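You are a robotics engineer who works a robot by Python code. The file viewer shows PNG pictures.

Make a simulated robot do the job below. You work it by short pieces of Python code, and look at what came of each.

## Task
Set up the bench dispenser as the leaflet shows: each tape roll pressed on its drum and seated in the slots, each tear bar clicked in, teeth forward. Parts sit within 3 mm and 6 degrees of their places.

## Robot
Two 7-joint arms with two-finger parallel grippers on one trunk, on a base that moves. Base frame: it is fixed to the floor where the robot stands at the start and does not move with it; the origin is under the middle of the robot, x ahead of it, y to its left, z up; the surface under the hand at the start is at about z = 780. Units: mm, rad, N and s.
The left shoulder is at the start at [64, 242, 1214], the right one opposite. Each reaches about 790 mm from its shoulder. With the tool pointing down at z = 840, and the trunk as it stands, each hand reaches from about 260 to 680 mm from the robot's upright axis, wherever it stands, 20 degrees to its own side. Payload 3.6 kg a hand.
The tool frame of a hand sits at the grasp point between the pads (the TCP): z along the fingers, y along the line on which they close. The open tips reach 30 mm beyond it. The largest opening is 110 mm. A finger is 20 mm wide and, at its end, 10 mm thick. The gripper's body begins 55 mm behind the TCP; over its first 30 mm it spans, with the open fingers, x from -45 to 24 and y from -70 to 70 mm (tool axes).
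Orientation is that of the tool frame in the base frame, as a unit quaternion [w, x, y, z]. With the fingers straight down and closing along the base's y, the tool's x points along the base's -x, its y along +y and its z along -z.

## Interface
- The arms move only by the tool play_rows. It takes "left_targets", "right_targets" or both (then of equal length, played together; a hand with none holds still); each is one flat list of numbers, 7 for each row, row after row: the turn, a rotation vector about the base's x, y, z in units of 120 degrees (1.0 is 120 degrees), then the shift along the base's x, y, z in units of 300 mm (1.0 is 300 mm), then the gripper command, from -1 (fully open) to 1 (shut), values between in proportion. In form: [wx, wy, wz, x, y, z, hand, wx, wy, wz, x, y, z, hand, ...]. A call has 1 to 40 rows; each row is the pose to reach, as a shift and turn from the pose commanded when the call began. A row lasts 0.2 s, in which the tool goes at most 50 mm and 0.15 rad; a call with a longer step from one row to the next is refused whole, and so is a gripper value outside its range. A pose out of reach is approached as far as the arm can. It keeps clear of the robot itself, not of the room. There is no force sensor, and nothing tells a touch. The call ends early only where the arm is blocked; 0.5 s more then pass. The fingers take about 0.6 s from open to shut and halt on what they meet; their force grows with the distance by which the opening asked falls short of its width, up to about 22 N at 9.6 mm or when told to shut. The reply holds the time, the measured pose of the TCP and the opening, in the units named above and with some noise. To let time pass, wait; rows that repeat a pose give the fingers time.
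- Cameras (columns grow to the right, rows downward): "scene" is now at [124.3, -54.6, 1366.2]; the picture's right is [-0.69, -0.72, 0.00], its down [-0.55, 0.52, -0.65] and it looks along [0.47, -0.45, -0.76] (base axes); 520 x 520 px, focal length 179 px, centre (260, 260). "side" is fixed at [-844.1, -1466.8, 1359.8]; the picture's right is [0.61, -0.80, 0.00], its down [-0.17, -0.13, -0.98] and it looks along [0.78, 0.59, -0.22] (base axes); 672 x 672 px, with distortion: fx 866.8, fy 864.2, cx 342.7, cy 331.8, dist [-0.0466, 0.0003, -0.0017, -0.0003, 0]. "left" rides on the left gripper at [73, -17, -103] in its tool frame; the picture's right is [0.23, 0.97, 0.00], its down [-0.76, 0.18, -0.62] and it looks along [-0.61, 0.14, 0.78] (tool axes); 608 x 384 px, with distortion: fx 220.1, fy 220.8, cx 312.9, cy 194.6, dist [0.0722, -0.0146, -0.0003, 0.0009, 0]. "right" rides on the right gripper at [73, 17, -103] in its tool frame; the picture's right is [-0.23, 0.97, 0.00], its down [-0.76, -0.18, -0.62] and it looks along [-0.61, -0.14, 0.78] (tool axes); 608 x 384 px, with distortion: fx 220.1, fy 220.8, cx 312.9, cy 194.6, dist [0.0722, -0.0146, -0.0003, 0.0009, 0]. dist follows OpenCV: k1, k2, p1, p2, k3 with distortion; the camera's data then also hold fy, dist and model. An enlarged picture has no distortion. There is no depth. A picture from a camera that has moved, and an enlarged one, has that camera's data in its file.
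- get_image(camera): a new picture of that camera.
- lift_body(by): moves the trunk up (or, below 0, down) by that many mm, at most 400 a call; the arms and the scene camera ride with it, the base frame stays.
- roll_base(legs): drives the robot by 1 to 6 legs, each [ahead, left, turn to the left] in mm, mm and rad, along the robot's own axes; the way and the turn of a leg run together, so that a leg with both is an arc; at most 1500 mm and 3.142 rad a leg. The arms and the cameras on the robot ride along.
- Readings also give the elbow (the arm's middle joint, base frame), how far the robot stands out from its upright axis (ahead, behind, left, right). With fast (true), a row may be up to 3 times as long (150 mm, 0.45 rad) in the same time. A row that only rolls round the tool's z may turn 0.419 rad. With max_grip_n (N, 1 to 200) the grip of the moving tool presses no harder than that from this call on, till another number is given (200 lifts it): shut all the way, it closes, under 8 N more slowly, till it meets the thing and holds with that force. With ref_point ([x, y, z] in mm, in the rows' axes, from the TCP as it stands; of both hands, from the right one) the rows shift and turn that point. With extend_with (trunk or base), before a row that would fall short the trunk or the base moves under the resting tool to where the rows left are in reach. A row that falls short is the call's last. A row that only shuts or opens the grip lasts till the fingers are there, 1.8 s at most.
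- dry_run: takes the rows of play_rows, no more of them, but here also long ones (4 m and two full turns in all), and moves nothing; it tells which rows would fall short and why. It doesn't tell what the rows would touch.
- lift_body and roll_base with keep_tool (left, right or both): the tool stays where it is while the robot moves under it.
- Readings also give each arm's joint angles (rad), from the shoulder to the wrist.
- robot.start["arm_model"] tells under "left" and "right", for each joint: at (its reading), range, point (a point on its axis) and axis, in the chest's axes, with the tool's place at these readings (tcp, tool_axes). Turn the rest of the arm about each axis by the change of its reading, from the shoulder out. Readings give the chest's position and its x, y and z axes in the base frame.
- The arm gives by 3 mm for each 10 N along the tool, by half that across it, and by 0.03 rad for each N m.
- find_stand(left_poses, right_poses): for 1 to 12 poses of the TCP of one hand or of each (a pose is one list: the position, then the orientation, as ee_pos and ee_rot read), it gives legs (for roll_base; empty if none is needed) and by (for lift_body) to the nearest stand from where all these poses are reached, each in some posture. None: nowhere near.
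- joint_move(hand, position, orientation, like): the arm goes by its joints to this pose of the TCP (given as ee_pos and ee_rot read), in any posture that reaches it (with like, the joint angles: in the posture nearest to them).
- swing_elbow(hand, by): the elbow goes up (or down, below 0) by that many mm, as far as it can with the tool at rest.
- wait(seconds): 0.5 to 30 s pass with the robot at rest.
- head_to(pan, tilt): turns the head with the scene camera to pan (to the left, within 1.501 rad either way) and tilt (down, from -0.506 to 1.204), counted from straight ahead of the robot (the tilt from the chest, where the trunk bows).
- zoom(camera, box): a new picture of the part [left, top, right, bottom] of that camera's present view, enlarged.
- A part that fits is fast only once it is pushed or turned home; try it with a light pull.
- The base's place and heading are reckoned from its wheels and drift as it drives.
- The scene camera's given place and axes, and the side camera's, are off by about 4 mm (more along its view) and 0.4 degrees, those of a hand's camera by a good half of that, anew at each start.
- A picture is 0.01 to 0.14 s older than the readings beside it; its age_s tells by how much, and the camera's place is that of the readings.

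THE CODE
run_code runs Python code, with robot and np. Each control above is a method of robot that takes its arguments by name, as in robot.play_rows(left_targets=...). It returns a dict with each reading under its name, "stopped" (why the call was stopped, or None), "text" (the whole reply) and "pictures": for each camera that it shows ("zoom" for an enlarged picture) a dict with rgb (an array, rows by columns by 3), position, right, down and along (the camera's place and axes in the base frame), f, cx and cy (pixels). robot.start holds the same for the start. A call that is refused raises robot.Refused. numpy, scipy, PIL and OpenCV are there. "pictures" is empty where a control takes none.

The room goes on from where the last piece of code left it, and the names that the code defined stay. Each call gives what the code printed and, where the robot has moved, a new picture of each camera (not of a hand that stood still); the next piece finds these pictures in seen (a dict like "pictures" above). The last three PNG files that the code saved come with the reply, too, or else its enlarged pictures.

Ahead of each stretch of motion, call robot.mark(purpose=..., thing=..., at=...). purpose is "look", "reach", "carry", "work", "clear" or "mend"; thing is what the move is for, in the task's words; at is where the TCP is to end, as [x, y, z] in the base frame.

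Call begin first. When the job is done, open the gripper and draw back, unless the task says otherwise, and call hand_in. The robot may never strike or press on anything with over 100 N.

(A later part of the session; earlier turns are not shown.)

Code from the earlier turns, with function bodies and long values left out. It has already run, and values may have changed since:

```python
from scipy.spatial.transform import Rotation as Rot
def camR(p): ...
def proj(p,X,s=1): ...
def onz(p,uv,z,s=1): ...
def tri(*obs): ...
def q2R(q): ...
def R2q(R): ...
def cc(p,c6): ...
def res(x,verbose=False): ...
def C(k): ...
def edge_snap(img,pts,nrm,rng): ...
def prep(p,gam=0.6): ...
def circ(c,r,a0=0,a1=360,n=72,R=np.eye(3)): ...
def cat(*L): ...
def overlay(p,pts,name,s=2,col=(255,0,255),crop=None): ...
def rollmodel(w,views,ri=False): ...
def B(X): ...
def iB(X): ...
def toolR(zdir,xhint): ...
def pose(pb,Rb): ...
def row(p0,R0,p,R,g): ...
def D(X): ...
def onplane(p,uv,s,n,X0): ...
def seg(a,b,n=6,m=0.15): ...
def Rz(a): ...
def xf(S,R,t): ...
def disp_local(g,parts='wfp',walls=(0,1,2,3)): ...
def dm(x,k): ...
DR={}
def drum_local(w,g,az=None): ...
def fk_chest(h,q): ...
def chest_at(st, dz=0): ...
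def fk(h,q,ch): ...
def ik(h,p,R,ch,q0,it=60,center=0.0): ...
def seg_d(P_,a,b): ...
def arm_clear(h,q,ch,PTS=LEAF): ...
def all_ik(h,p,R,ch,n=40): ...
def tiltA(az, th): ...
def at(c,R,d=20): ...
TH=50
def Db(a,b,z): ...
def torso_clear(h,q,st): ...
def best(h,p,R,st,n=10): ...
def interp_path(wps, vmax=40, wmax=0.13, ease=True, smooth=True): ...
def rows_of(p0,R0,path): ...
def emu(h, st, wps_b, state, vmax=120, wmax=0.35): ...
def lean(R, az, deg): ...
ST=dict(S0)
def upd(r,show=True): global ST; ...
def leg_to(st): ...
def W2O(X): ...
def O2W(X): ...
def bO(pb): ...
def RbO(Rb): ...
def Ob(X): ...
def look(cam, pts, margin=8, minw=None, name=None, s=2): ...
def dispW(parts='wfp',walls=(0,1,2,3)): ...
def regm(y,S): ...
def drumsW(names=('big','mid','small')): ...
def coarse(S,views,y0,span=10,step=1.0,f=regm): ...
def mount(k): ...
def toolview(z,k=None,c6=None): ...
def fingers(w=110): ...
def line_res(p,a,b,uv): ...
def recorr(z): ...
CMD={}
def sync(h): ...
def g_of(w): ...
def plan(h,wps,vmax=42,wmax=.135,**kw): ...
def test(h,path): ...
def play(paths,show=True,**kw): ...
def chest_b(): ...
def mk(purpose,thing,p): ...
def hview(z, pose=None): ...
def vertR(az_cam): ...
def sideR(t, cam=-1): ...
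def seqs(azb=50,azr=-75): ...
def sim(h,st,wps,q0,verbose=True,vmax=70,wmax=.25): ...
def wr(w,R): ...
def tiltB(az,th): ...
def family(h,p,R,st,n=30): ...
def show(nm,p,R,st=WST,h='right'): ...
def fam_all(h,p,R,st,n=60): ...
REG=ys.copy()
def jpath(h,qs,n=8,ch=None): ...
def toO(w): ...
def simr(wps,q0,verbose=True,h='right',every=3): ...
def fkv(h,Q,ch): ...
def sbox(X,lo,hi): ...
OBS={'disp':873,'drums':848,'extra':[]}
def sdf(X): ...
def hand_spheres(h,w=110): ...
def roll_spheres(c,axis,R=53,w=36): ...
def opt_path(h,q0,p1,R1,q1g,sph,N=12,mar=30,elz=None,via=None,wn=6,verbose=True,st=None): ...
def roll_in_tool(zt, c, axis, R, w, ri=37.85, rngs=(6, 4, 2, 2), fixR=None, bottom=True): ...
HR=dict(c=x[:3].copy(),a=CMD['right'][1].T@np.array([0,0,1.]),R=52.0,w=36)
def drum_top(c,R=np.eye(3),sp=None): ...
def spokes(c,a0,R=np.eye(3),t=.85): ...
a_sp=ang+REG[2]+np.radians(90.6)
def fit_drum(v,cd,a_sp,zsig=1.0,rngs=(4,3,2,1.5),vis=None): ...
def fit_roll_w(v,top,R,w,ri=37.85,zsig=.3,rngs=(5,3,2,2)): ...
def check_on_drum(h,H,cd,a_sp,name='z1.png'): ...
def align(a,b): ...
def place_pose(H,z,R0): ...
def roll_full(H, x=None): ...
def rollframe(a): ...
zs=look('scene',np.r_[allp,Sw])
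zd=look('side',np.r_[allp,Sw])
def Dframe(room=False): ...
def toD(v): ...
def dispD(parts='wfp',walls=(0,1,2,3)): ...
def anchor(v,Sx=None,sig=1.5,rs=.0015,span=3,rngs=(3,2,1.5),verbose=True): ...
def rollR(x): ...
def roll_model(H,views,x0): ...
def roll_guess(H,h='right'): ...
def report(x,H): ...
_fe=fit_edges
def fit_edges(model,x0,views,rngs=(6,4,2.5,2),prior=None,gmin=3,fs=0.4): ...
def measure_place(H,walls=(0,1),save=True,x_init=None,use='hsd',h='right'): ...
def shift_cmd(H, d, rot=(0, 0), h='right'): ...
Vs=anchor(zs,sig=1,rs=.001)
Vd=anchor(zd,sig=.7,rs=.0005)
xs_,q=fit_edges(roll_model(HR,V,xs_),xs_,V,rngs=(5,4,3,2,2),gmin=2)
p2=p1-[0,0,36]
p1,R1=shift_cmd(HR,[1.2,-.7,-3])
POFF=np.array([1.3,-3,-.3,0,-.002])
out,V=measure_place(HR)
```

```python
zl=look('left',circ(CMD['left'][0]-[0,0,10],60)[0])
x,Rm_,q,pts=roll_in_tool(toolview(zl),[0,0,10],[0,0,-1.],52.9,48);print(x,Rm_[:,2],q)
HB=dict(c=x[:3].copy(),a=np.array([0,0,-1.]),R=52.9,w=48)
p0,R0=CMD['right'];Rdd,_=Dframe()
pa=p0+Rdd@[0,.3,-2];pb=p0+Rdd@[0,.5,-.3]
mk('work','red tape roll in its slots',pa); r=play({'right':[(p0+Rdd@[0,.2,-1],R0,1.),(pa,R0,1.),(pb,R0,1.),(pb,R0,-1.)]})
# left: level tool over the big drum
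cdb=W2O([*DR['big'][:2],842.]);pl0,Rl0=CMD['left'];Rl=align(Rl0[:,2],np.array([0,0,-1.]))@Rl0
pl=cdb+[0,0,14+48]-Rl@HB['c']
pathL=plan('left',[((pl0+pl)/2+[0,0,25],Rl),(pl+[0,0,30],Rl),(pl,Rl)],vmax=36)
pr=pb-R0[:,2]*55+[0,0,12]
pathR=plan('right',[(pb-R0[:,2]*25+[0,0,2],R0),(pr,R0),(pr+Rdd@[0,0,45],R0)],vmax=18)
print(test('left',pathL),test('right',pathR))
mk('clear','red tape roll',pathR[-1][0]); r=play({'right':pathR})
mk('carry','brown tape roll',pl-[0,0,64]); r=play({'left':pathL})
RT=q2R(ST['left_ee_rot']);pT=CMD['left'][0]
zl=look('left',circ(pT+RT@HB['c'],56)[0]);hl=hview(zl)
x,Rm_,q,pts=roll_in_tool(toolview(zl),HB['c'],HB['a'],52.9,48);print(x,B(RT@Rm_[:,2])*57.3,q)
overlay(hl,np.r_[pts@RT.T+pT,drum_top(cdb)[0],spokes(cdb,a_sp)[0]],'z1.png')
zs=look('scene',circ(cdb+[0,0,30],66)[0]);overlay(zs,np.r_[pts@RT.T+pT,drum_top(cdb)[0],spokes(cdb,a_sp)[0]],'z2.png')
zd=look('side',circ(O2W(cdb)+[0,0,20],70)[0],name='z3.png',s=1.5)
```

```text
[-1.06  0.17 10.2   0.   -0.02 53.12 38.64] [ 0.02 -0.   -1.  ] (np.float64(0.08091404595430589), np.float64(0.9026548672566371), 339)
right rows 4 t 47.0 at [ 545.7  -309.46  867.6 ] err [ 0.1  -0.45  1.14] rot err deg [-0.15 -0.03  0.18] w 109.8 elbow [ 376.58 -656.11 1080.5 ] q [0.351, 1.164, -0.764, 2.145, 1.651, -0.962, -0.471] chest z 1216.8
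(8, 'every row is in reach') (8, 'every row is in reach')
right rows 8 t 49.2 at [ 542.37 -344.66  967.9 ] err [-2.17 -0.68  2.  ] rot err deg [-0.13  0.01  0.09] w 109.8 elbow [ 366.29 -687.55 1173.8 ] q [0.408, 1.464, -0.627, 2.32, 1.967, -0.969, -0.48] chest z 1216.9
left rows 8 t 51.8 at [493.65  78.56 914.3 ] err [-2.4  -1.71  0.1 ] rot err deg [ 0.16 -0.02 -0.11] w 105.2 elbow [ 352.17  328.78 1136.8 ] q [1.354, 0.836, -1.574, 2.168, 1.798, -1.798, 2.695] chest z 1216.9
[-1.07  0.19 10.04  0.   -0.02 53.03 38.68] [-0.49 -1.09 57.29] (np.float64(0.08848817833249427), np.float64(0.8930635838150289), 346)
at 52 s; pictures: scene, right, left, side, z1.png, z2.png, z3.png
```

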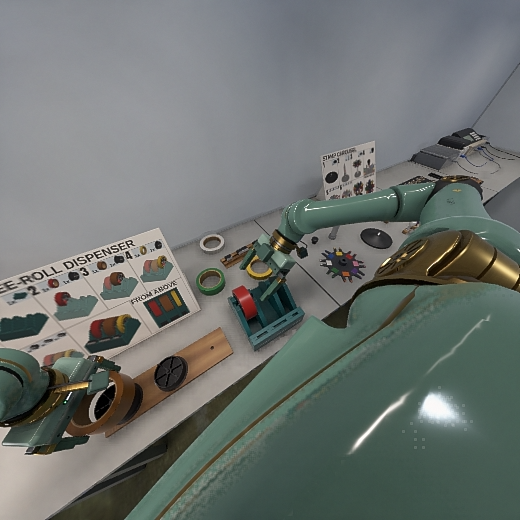

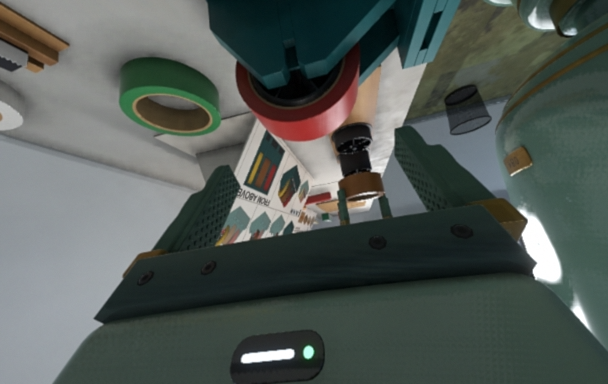

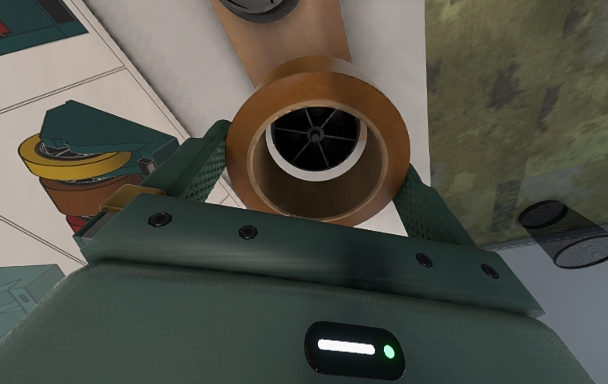

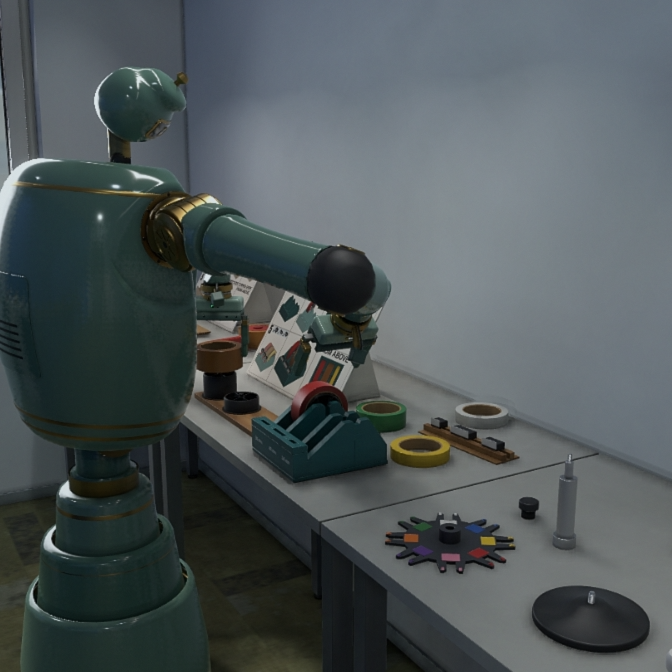

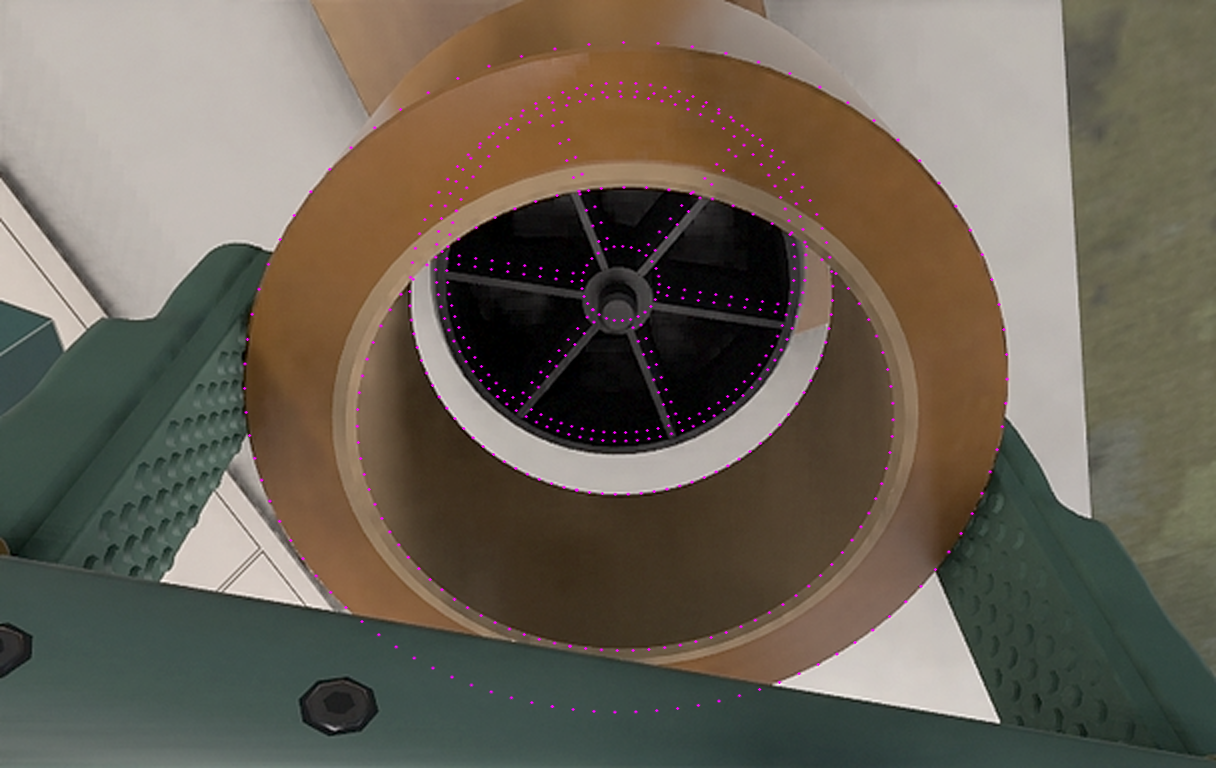

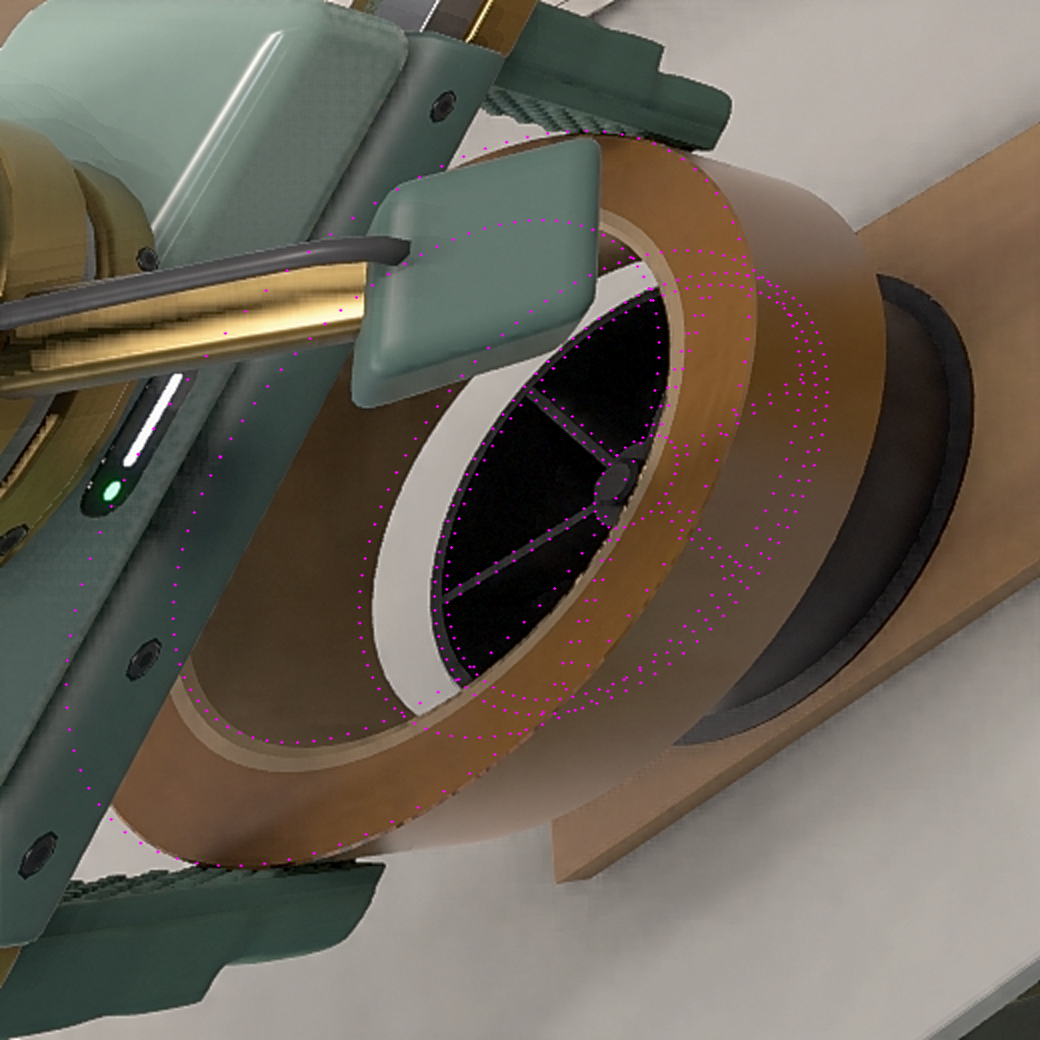

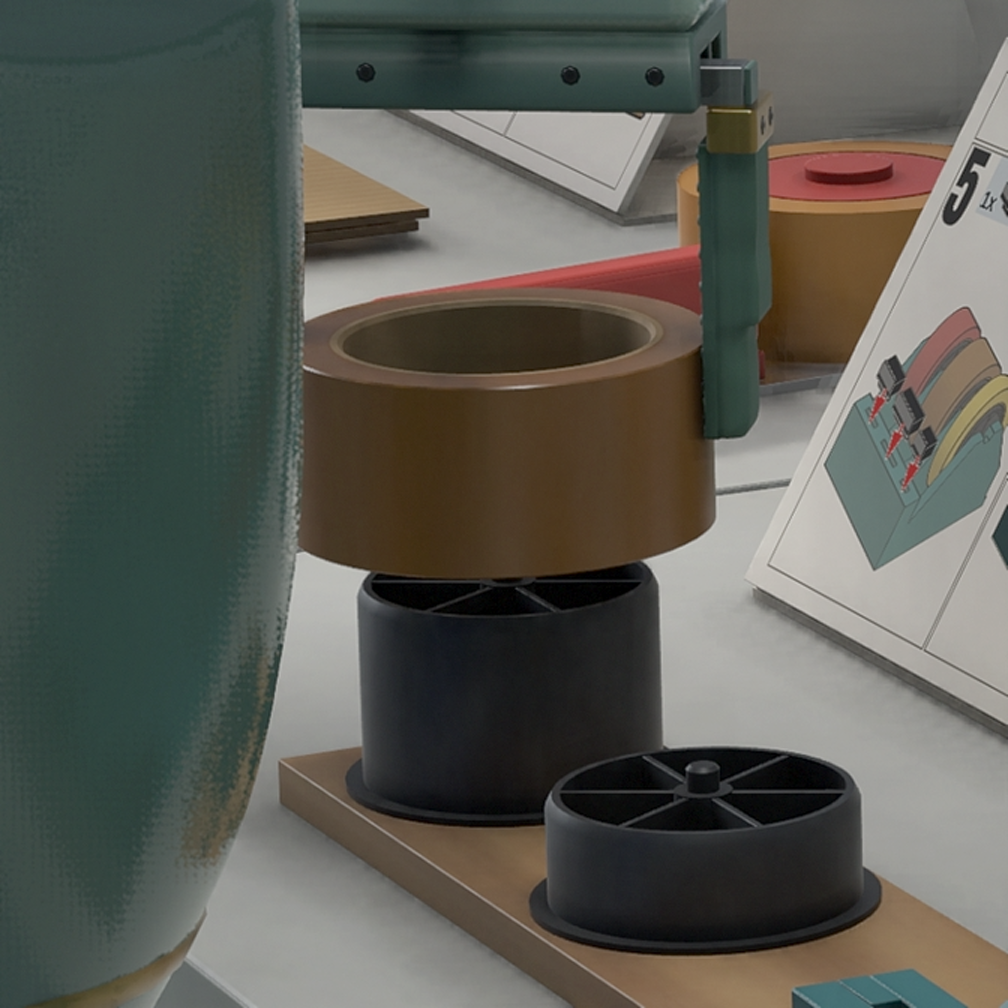

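```python
def toOdo(v):
    if v['cam']!='d': return v
    q=dict(v);q['position']=W2O(v['position']);q['right'],q['down'],q['along']=(Rz(REG[2])@camR(v)).T;return q
def drum_edges(c,w,v,a_sp,top=True,base=True):
    az=np.degrees(np.arctan2(v['position'][1]-c[1],v['position'][0]-c[0]));L=[]
    if top: L+=[circ(c,33.85,n=90),spokes(c,a_sp),circ(c,7.3,n=24),circ(c,36,az+110,az+250,40)]
    if base: L+=[circ(c-[0,0,w+4],41.7,az-75,az+75,40)]
    if v['cam']=='d':
        for s in(-1,1):
            a=np.radians(az+s*90);e=37.35*np.array([np.cos(a),np.sin(a),0]);L.append(seg(c+e-[0,0,4],c+e-[0,0,w],16,.05))
    return cat(*L)
def anchor2(v,Sx,sig=2,rs=.001,span=5):
    v=dict(toOdo(v));v['D']=1;return anchor(v,Sx,sig,rs,span)
def flatR(x): return Rot.from_rotvec([x[3],x[4],0]).as_matrix()
def flat_model(H,views,x0):
    w,R=H['w'],H['R'];sel={}
    for k,v in views.items():
        cam=v['position']-x0[:3];az=np.degrees(np.arctan2(cam[1],cam[0]));rho=np.hypot(*cam[:2]);ha=np.degrees(np.arccos(min(1,R/rho)))-4
        L=[circ([0,0,-.2],R-.1,n=100),circ([0,0,0],37.85,az-70,az+70,40)]
        if v['cam']!='d': L+=[circ([0,0,0],37.85,az+75,az+285,50),circ([0,0,-w],38.6,az+100,az+260,50)]
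        if ha>10:
            L+=[circ([0,0,-w+.2],R-.1,az-ha,az+ha,50)]
            for s in(-1,1):
                a=np.radians(az+s*(ha+4));L.append(seg([R*np.cos(a),R*np.sin(a),0],[R*np.cos(a),R*np.sin(a),-w],14,.08))
        sel[k]=cat(*L)
    return lambda x,k:xf(sel[k],flatR(x),x[:3])
def rep2(x,H,cd):
    a=flatR(x)[:,2];Bo=RbO(np.eye(3));print('  top-drum',Bo.T@(x[:3]-cd),'bottom-drum',Bo.T@(x[:3]-a*H['w']-cd),'lean deg',Bo.T@a*57.3)
cds=W2O([*DR['small'][:2],818.])
Vl=anchor2(hl,drum_edges(cdb,48,hl,a_sp,base=False),sig=3,rs=.002);Vs=anchor2(zs,drum_edges(cdb,48,zs,a_sp),sig=1);zdo=toOdo(zd);Vd=anchor2(zd,cat(drum_edges(cdb,48,zdo,a_sp),drum_edges(cds,24,zdo,a_sp)),sig=.7,rs=.0005,span=2)
x0=np.r_[pT+RT@x[:3]+RbO(np.eye(3))@[-2,-2.5,0],0,0]
for ks in('l','sd','lsd'):
    U={k:{'l':Vl,'s':Vs,'d':Vd}[k] for k in ks};mm=flat_model(HB,U,x0);xx,q=fit_edges(mm,x0,U,rngs=(8,6,4,3,2,2),gmin=2);print(ks,q);rep2(xx,HB,cdb)
for k,nm,s in(('l','z1.png',2),('s','z2.png',2),('d','z3.png',1.5)): overlay(U[k],np.r_[mm(xx,k)[0],drum_edges(cdb,48,U[k],a_sp)[0]],nm,s)
```

```text
anchor l [2.51 1.84 0.24] [ 0.05 -0.06  0.03] (np.float64(0.02483894372460044), np.float64(0.9943609022556391), 1064)
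anchor s [-0.45  0.04  1.24] [ 0.   -0.01  0.03] (np.float64(0.022318001571223975), np.float64(0.997104247104247), 1036)
anchor d [0.47 0.56 0.74] [-0.03  0.01  0.01] (np.float64(0.052595077456192706), np.float64(0.9613869188337274), 1269)
l (np.float64(0.32059589334544925), np.float64(0.8695652173913043), 230)
  top-drum [-1.68 -3.04 62.82] bottom-drum [-1.37 -2.48 14.83] lean deg [-0.36 -0.66 57.3 ]
sd (np.float64(0.38194131172034707), np.float64(0.7368421052631579), 418)
  top-drum [-2.05 -2.84 63.47] bottom-drum [-1.67 -2.52 15.48] lean deg [-0.46 -0.38 57.3 ]
lsd (np.float64(0.43835148738535107), np.float64(0.6878130217028381), 599)
  top-drum [-1.94 -2.83 63.41] bottom-drum [-1.6  -2.54 15.42] lean deg [-0.41 -0.35 57.3 ]
at 52 s; pictures: z1.png, z2.png, z3.png
```

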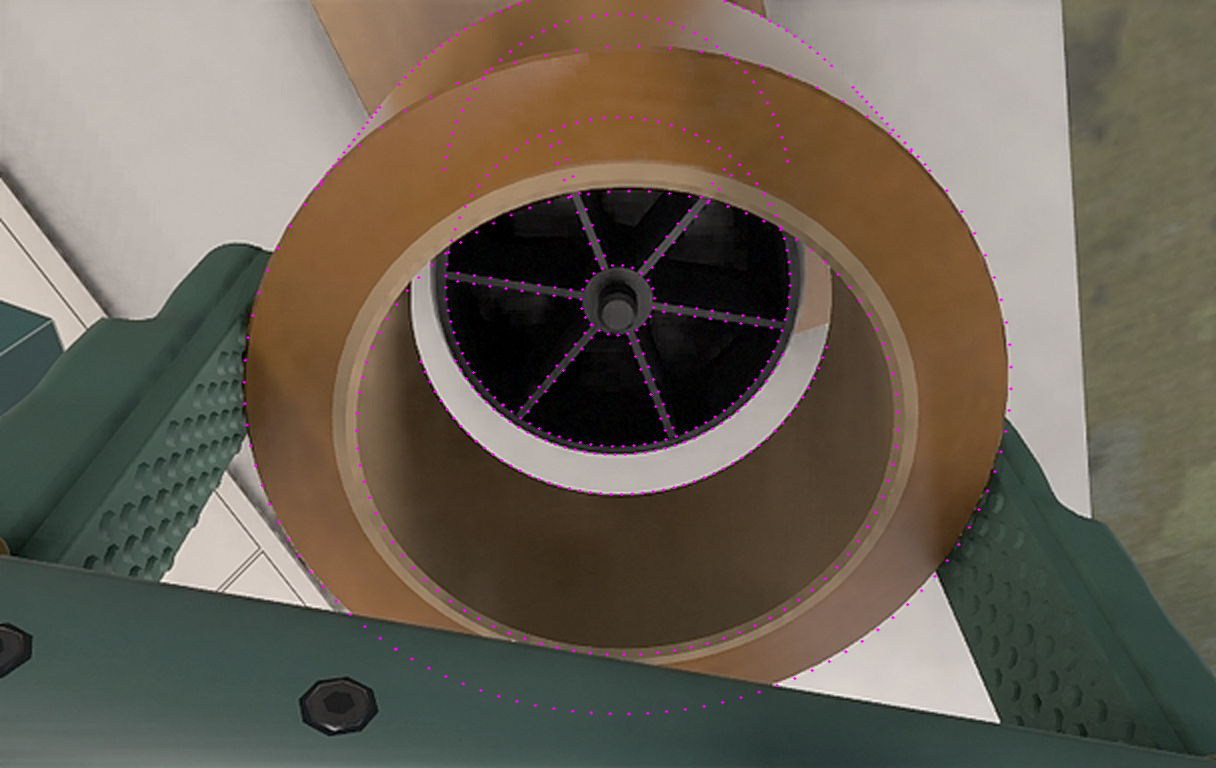

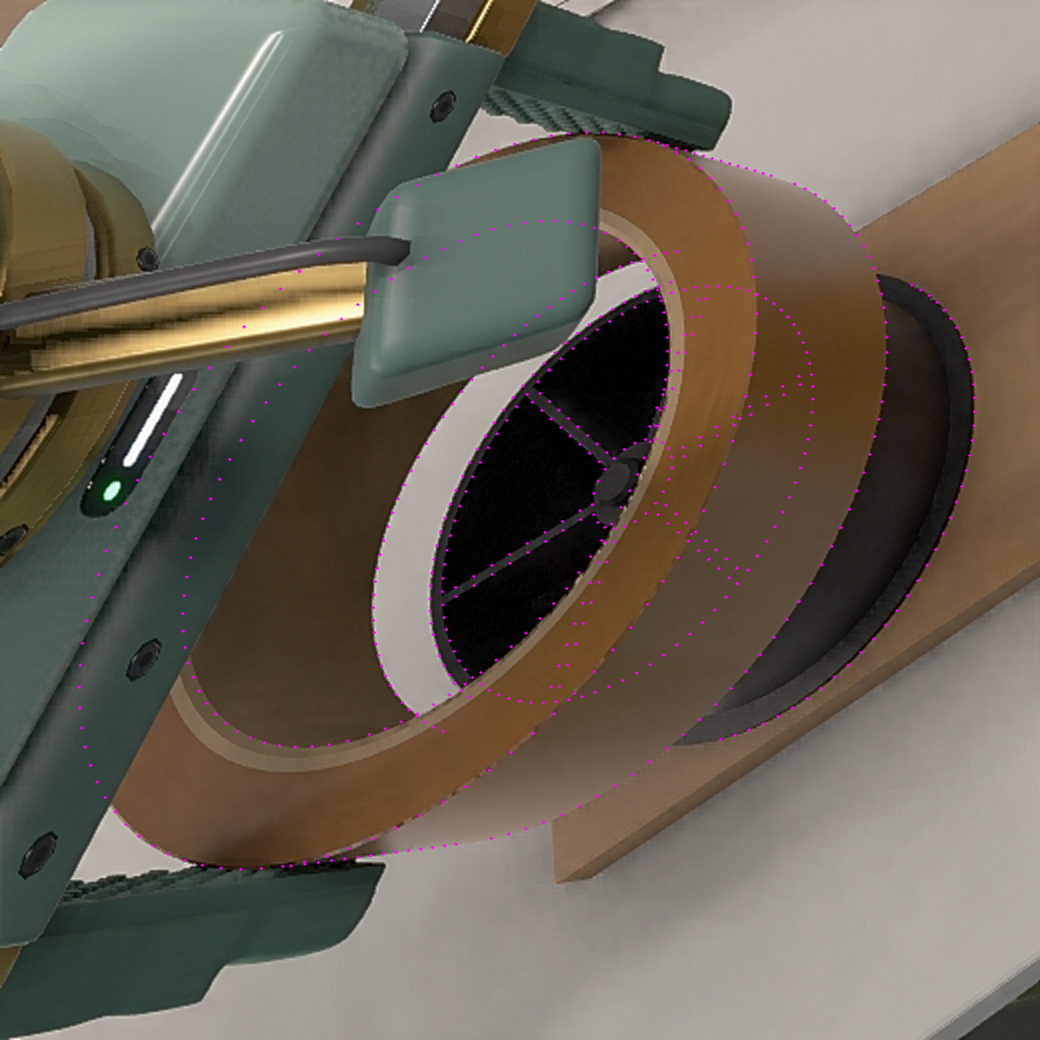

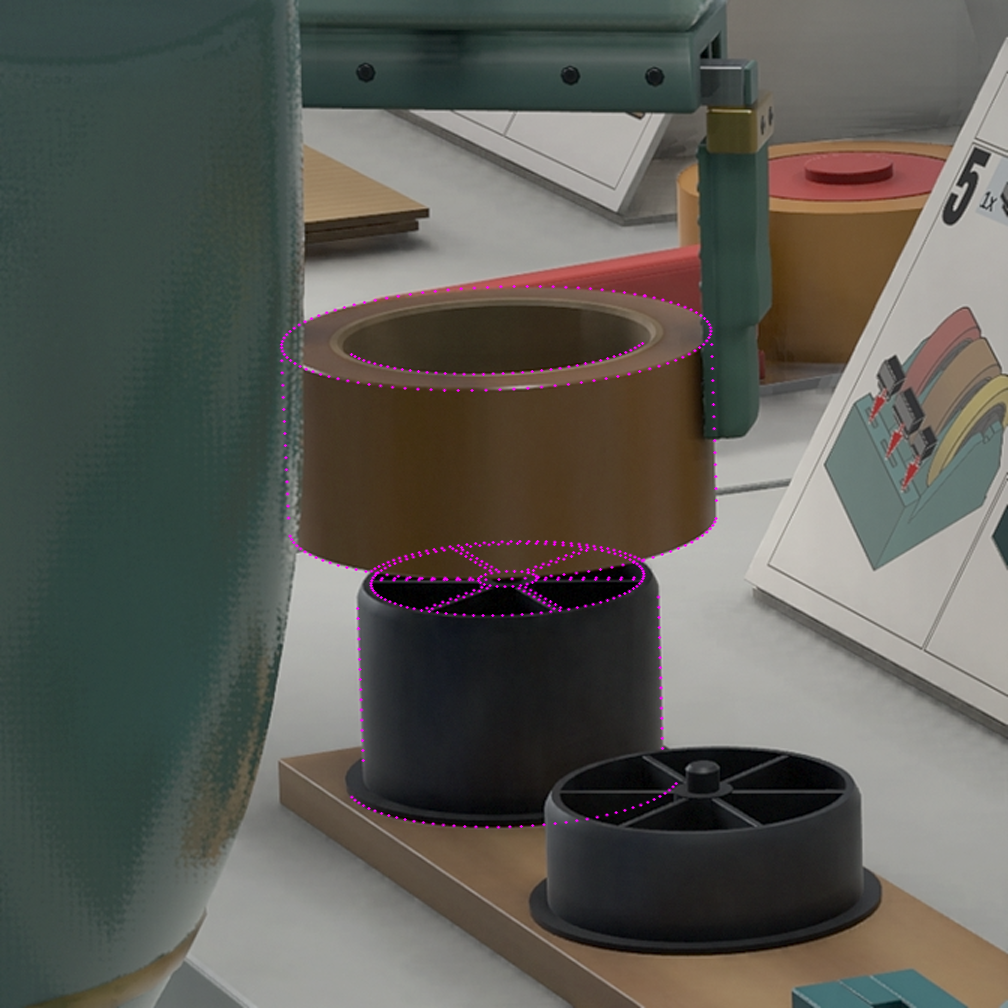

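```python
Bo=RbO(np.eye(3));p0,R0=CMD['left'];mid=p0+R0@(HB['c']+[0,0,24])
Q=Rot.from_rotvec(Bo@np.radians([-.45,.4,0])).as_matrix();print(Bo.T@Q@flatR(xx)[:,2]*57.3)
p1=mid+Q@(p0-mid)+Bo@[1.7,2.6,0];R1=Q@R0
path=[(p1-[0,0,z],R1,1.) for z in(4,10,16,23,32,42,52,60,65,68.5,72)]
mk('work','brown tape roll on its drum',p1-[0,0,65]); r=play({'left':path})
x,Rm_,xd=check_on_drum('left',HB,cdb,a_sp)
zd=look('side',circ(O2W(cdb)+[0,0,-10],70)[0],name='z3.png',s=1.5)
```

```text
[-0.01  0.1  57.3 ]
left rows 11 t 54.2 at [496.87  82.45 848.8 ] err [-1.12 -0.69  6.59] rot err deg [ 0.21 -0.3   0.  ] w 105.2 elbow [ 345.56  320.37 1102.4 ] q [1.197, 0.805, -1.592, 2.04, 1.599, -1.672, 2.574] chest z 1216.9
roll in tool [-0.73  0.1   9.86 -0.01  0.01 52.73 38.15] axis [ 0.01  1.25 57.29] (np.float64(4.718447854656915e-16), np.float64(0.9274809160305344), 262) 
roll top [498.29  83.77 832.35] drum top [498.29  83.91 835.37] (np.float64(0.043507860372510844), np.float64(0.9667673716012085), 331) drum top - roll top 3.0246258029152386
at 54 s; pictures: scene, left, side, z1.png, z3.png
```

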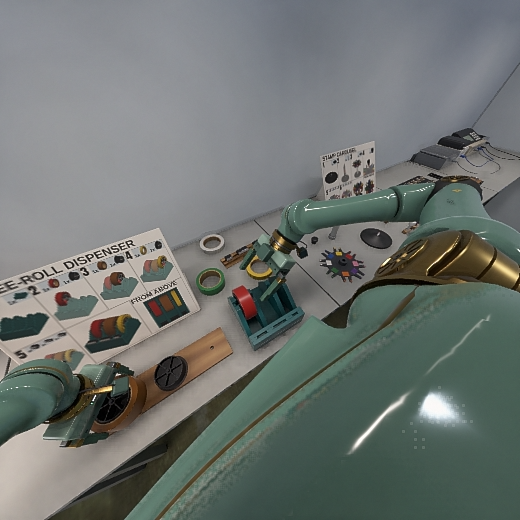

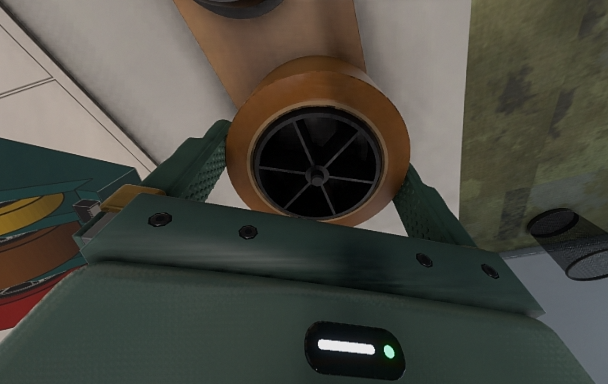

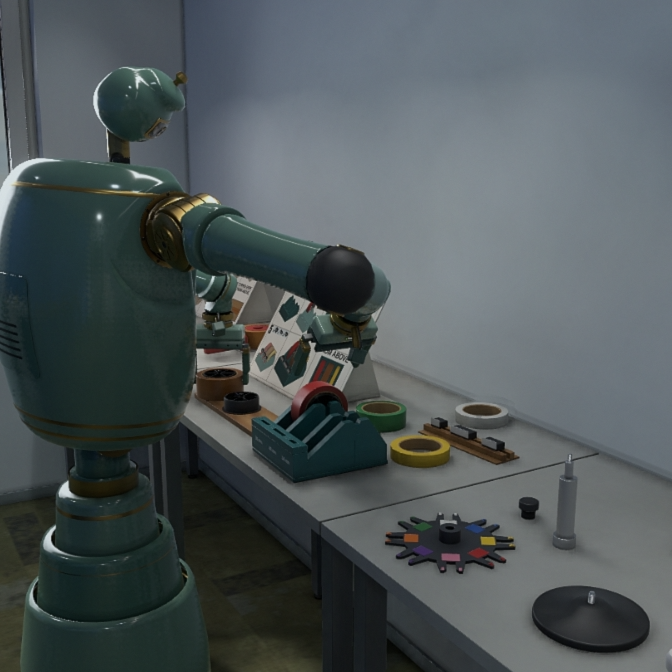

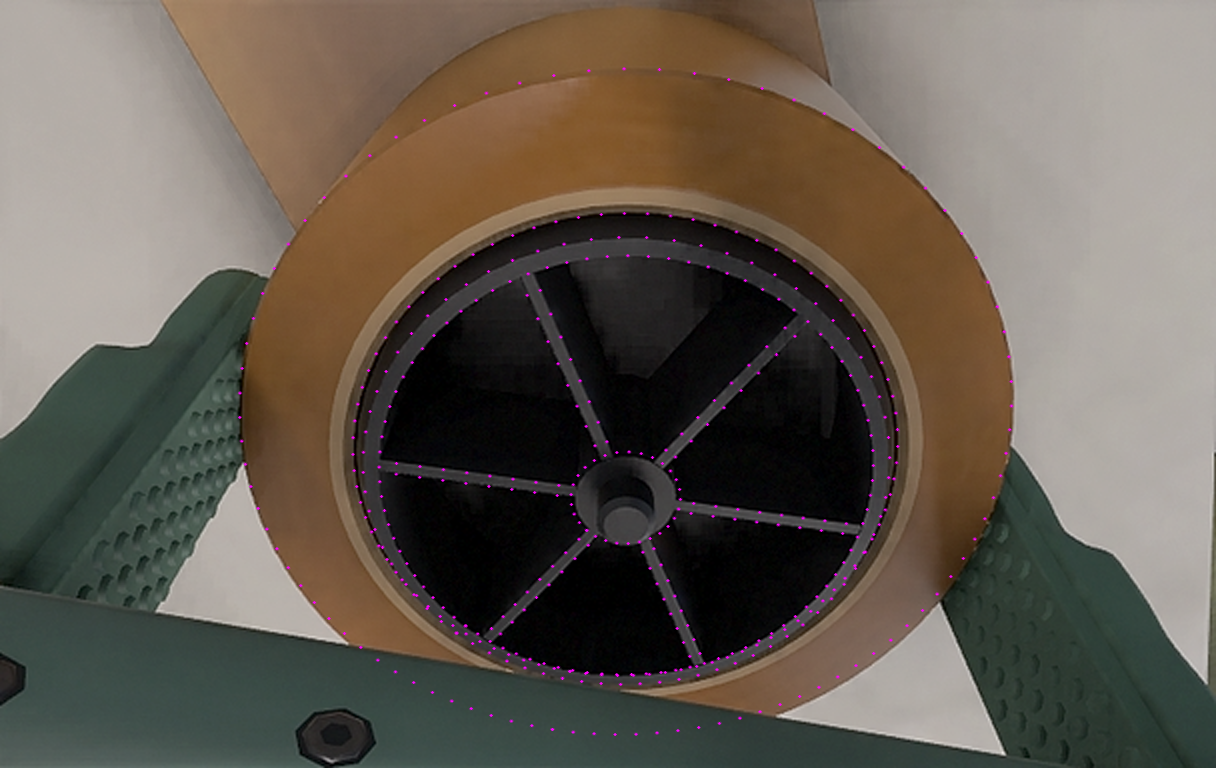

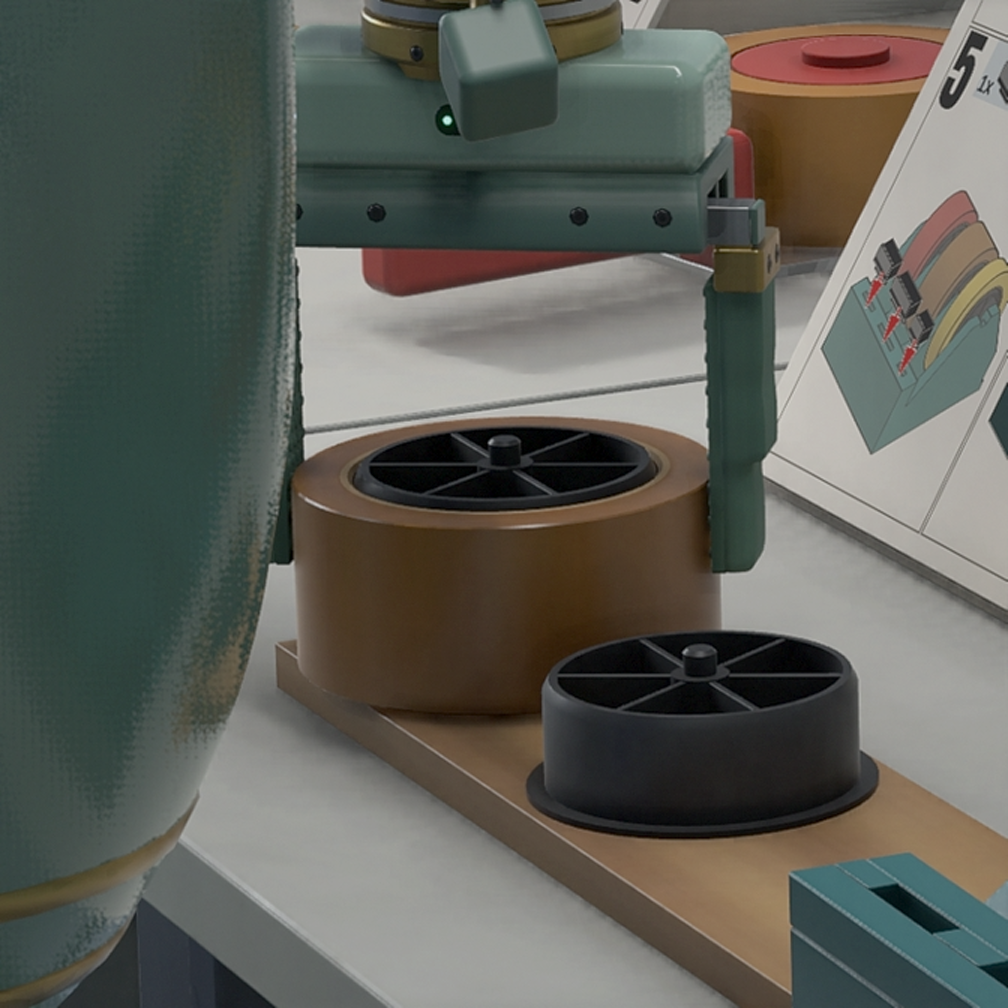

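```python
OBS['disp']=906;OBS['extra']=[([455,-78,700],[540,4,824]),([443,28,700],[550,135,848])]
AZB=58;Rb_=tiltA(AZB,TH);cbr=np.array([496.5,81.3,824.]);hb_=np.array([np.cos(np.radians(AZB)),np.sin(np.radians(AZB)),0])
ppre=at(cbr-hb_*8+[0,0,58],Rb_)
w4,q5=opt_path('right',ST['right_joint angles'],ppre,Rb_,[1.25,-.1,-1.95,1.75,.5,-1.3,-1.3],hand_spheres('right'),N=12,via=[0,0,0,.2,0,0,0],mar=30,elz=1090)
q6=simr(w4+[(at(cbr,Rb_),Rb_),(at(cbr+[0,0,40],Rb_),Rb_)],ST['right_joint angles'],False);print(q6)
```

```text
[ 538. -301.  964.] [-0.   0.7 -0.7] [ 0.48  1.28 -0.67  2.32  1.88 -1.07 -0.36] el [ 383. -672. 1123.] d 31 to 145
[ 534. -259.  959.] [-0.   0.7 -0.7] [ 0.56  1.11 -0.74  2.32  1.78 -1.17 -0.25] el [ 405. -644. 1083.] d 30 to 132
[ 531. -218.  954.] [-0.   0.7 -0.7] [ 0.64  0.95 -0.83  2.31  1.66 -1.28 -0.17] el [ 429. -609. 1052.] d 41 to 125
[ 528. -179.  947.] [-0.   0.6 -0.8] [ 0.72  0.8  -0.93  2.29  1.53 -1.4  -0.13] el [ 453. -570. 1030.] d 54 to 123
[ 524. -141.  940.] [ 0.   0.6 -0.8] [ 0.78  0.65 -1.03  2.27  1.39 -1.52 -0.12] el [ 472. -527. 1015.] d 57 to 123
[ 521. -106.  934.] [ 0.1  0.5 -0.8] [ 0.83  0.51 -1.14  2.23  1.24 -1.63 -0.17] el [ 486. -484. 1006.] d 54 to 117
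[516. -72. 927.] [ 0.2  0.5 -0.8] [ 0.87  0.39 -1.26  2.19  1.09 -1.71 -0.26] el [ 495. -445. 1002.] d 41 to 92
[511. -42. 921.] [ 0.3  0.5 -0.8] [ 0.92  0.28 -1.39  2.12  0.94 -1.75 -0.41] el [ 502. -410. 1004.] d 32 to 70
[505. -13. 914.] [ 0.4  0.5 -0.8] [ 0.99  0.2  -1.52  2.05  0.81 -1.72 -0.6 ] el [ 510. -382. 1014.] d 30 to 53
[498.  14. 908.] [ 0.5  0.5 -0.7] [ 1.07  0.13 -1.66  1.98  0.7  -1.63 -0.82] el [ 521. -357. 1031.] d 32 to 45
[491.  38. 901.] [ 0.4  0.6 -0.7] [ 1.18  0.06 -1.79  1.91  0.63 -1.49 -1.06] el [ 533. -333. 1056.] d 23 to 44
[484.  62. 895.] [ 0.4  0.6 -0.6] [ 1.3  -0.02 -1.92  1.84  0.58 -1.33 -1.31] el [ 543. -308. 1086.] d 22 to 50
[ 1.23 -0.02 -1.91  1.77  0.53 -1.28 -1.37]
at 54 s; pictures: none, as the robot has not moved
```

```python
p0,R0=CMD['left'];pu=p0+[0,0,6]+Bo@[-.3,-.5,0];ppark=bO([400,285,990])
mk('clear','brown tape roll',ppark)
r=play({'left':[(p0+[0,0,3.5],R0,1.),(pu,R0,1.),(pu,R0,-1.)]})
pathL=plan('left',[(pu+[0,0,42],R0),(bO([480,130,945]),R0),(ppark,R0)],vmax=34)
pathR=plan('right',toO(w4),vmax=40,wmax=.14)
n=max(len(pathL),len(pathR));print(len(pathL),len(pathR))
t=robot.dry_run(left_targets=rows_of(*CMD['left'],pathL+[pathL[-1]]*(n-len(pathL))),right_targets=rows_of(*CMD['right'],pathR+[pathR[-1]]*(n-len(pathR))))['text'];print(t)
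if 'every row' in t:
    mk('reach','brown tape roll with its drum',bO(at(cbr,Rb_))); r=play({'left':pathL,'right':pathR})
    zr=look('right',circ(cdb,60)[0]);hr=hview(zr)
    xd,q,pd_=fit_drum(hr,cdb+[0,0,-1],a_sp,zsig=3,rngs=(5,4,3,2,1.5));print(Ob(xd[:3]),q)
    xr2,q,pr2=fit_roll_w(hr,xd[:3]-[0,0,2.3],52.8,48,zsig=3);print(Ob(xr2),q)
    overlay(hr,np.r_[pd_,pr2],'z1.png')
```

```text
left rows 3 t 55.5 at [496.97  82.49 848.7 ] err [-0.72 -0.16  0.49] rot err deg [-0.01 -0.03 -0.11] w 109.9 elbow [ 343.39  322.38 1101.9 ] q [1.199, 0.806, -1.59, 2.042, 1.604, -1.67, 2.573] chest z 1216.6
10 23
every row is in reach
left rows 23 t 60.5 at [399.16 283.71 990.2 ] err [-0.84 -1.29  0.2 ] rot err deg [-0.01 -0.03 -0.11] w 109.9 elbow [ 132.12  393.29 1213.7 ] q [1.417, 1.621, -1.435, 2.285, 2.044, -1.758, 1.997] chest z 1217.1
right rows 23 t 60.5 at [482.9   60.31 896.5 ] err [-1.24 -1.21  1.64] rot err deg [-0.15 -0.28  0.14] w 109.8 elbow [ 539.56 -310.37 1076.4 ] q [1.262, -0.003, -1.883, 1.848, 0.578, -1.354, -1.356] chest z 1217.1
[496.56  83.45 839.89] (np.float64(0.030933909361916926), np.float64(0.9753086419753086), 324)
[496.6   83.41 837.77] (np.float64(0.028546027603110688), np.float64(0.9675324675324676), 308)
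at 60 s; pictures: scene, right, left, side, z1.png
```

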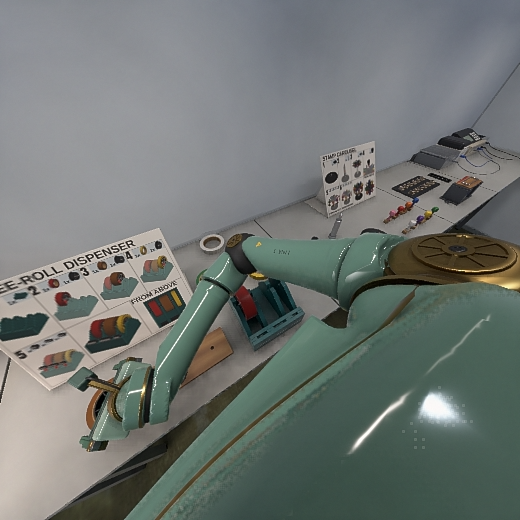

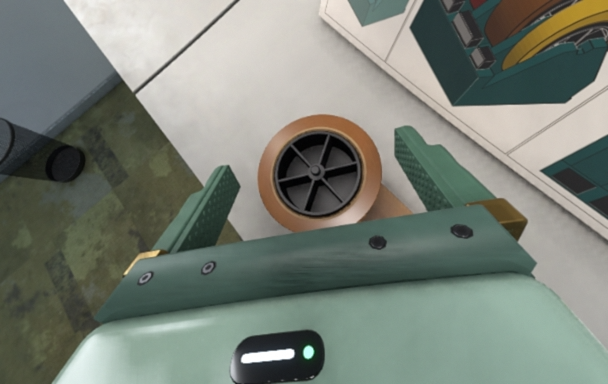

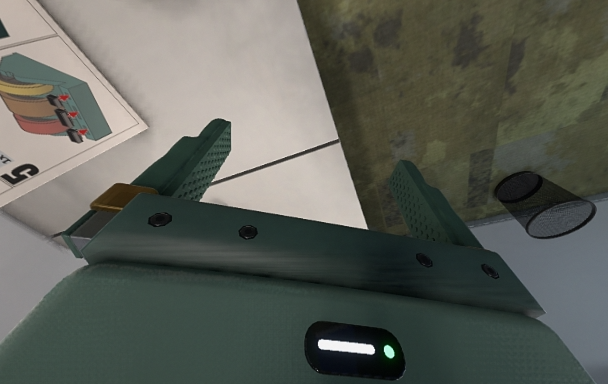

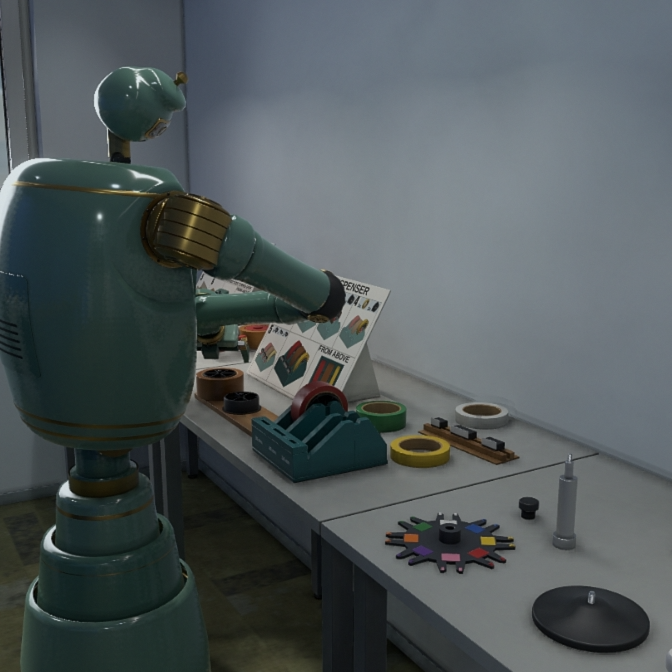

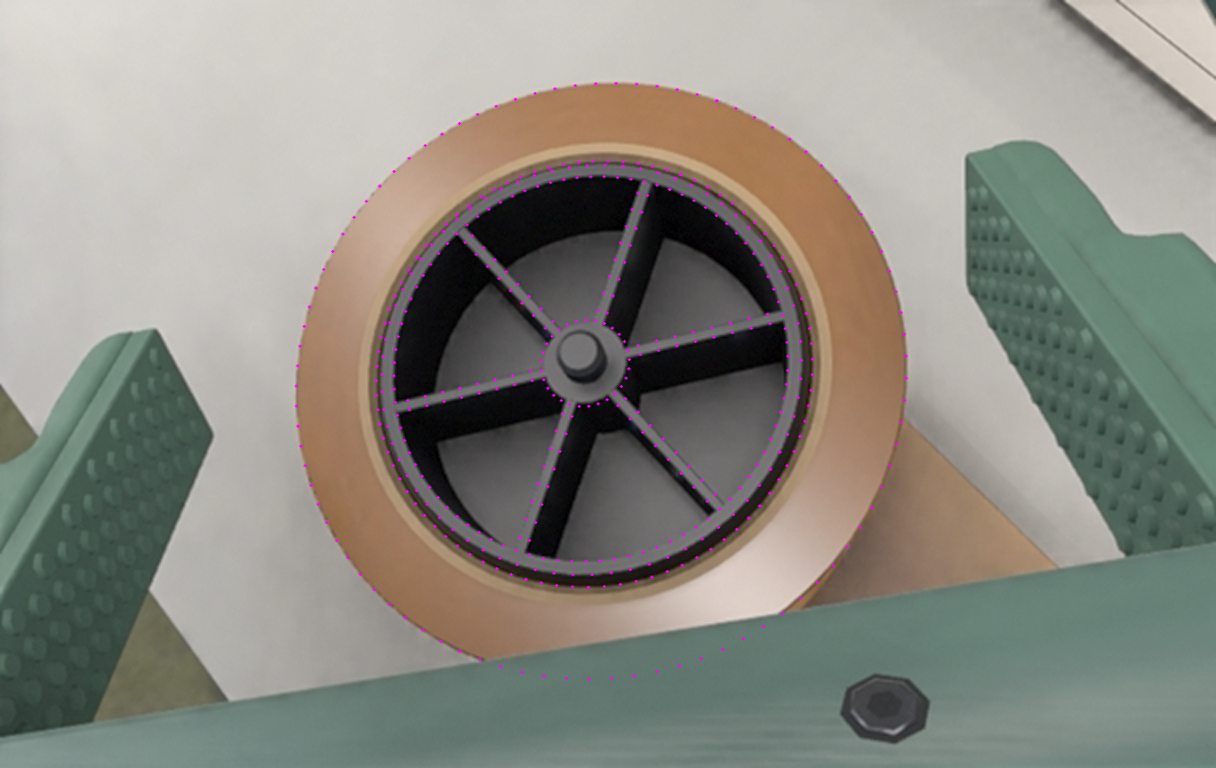

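```python
RO=RbO(Rb_);c=xr2-[0,0,16];tp=at(c,RO)
r=play({'right':plan('right',[(tp+[0,0,33],RO)],vmax=14)})
zr=look('right',circ(xr2,60)[0]);hr=hview(zr)
xr3,q,pr2=fit_roll_w(hr,xr2,52.8,48,zsig=3);print(Ob(xr3),q,'shift in tool',RO.T@(xr3-xr2))
if np.linalg.norm(xr3-xr2)<3.5:
    tp=at(xr3-[0,0,16],RO)
    r=play({'right':[(tp+[0,0,z],RO,-1.) for z in(28,19,9,2.5,0,0)]+[(tp,RO,1.)]})
    RT=q2R(ST['right_ee_rot']);HB=dict(c=RT.T@(xr3-tp),a=RT.T@[0,0,1.],R=52.8,w=48)
    x,Rm_,xd=check_on_drum('right',HB,cdb,a_sp)
    zd=look('side',circ(O2W(cdb)+[0,0,-10],70)[0],name='z3.png',s=1.5)
```

```text
right rows 4 t 61.5 at [488.36  69.63 868.6 ] err [-0.12 -0.79  0.97] rot err deg [-0.08 -0.29 -0.01] w 109.8 elbow [ 531.42 -305.39 1064.5 ] q [1.222, -0.031, -1.92, 1.745, 0.504, -1.272, -1.365] chest z 1217.1
[497.63  83.56 837.84] (np.float64(0.006851438600789864), np.float64(0.9931740614334471), 293) shift in tool [0.48 0.8  0.48]
right rows 7 t 63.7 at [489.08  69.72 833.5 ] err [-0.43 -0.84 -1.19] rot err deg [-0.11 -0.18 -0.09] w 105.3 elbow [ 523.69 -306.65 1050.2 ] q [1.169, -0.04, -1.963, 1.653, 0.41, -1.187, -1.361] chest z 1217.2
roll in tool [13.   -0.26  8.88 -0.   -0.   53.01 38.15] axis [ 0.05 -0.02 57.3 ] (np.float64(0.0044417150375361935), np.float64(0.9864864864864865), 296) 
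roll top [497.33  83.56 838.94] drum top [497.3   83.53 841.51] (np.float64(0.026530721917268792), np.float64(0.9781931464174455), 321) drum top - roll top 2.572681482555822
at 64 s; pictures: scene, right, side, z1.png, z3.png
```

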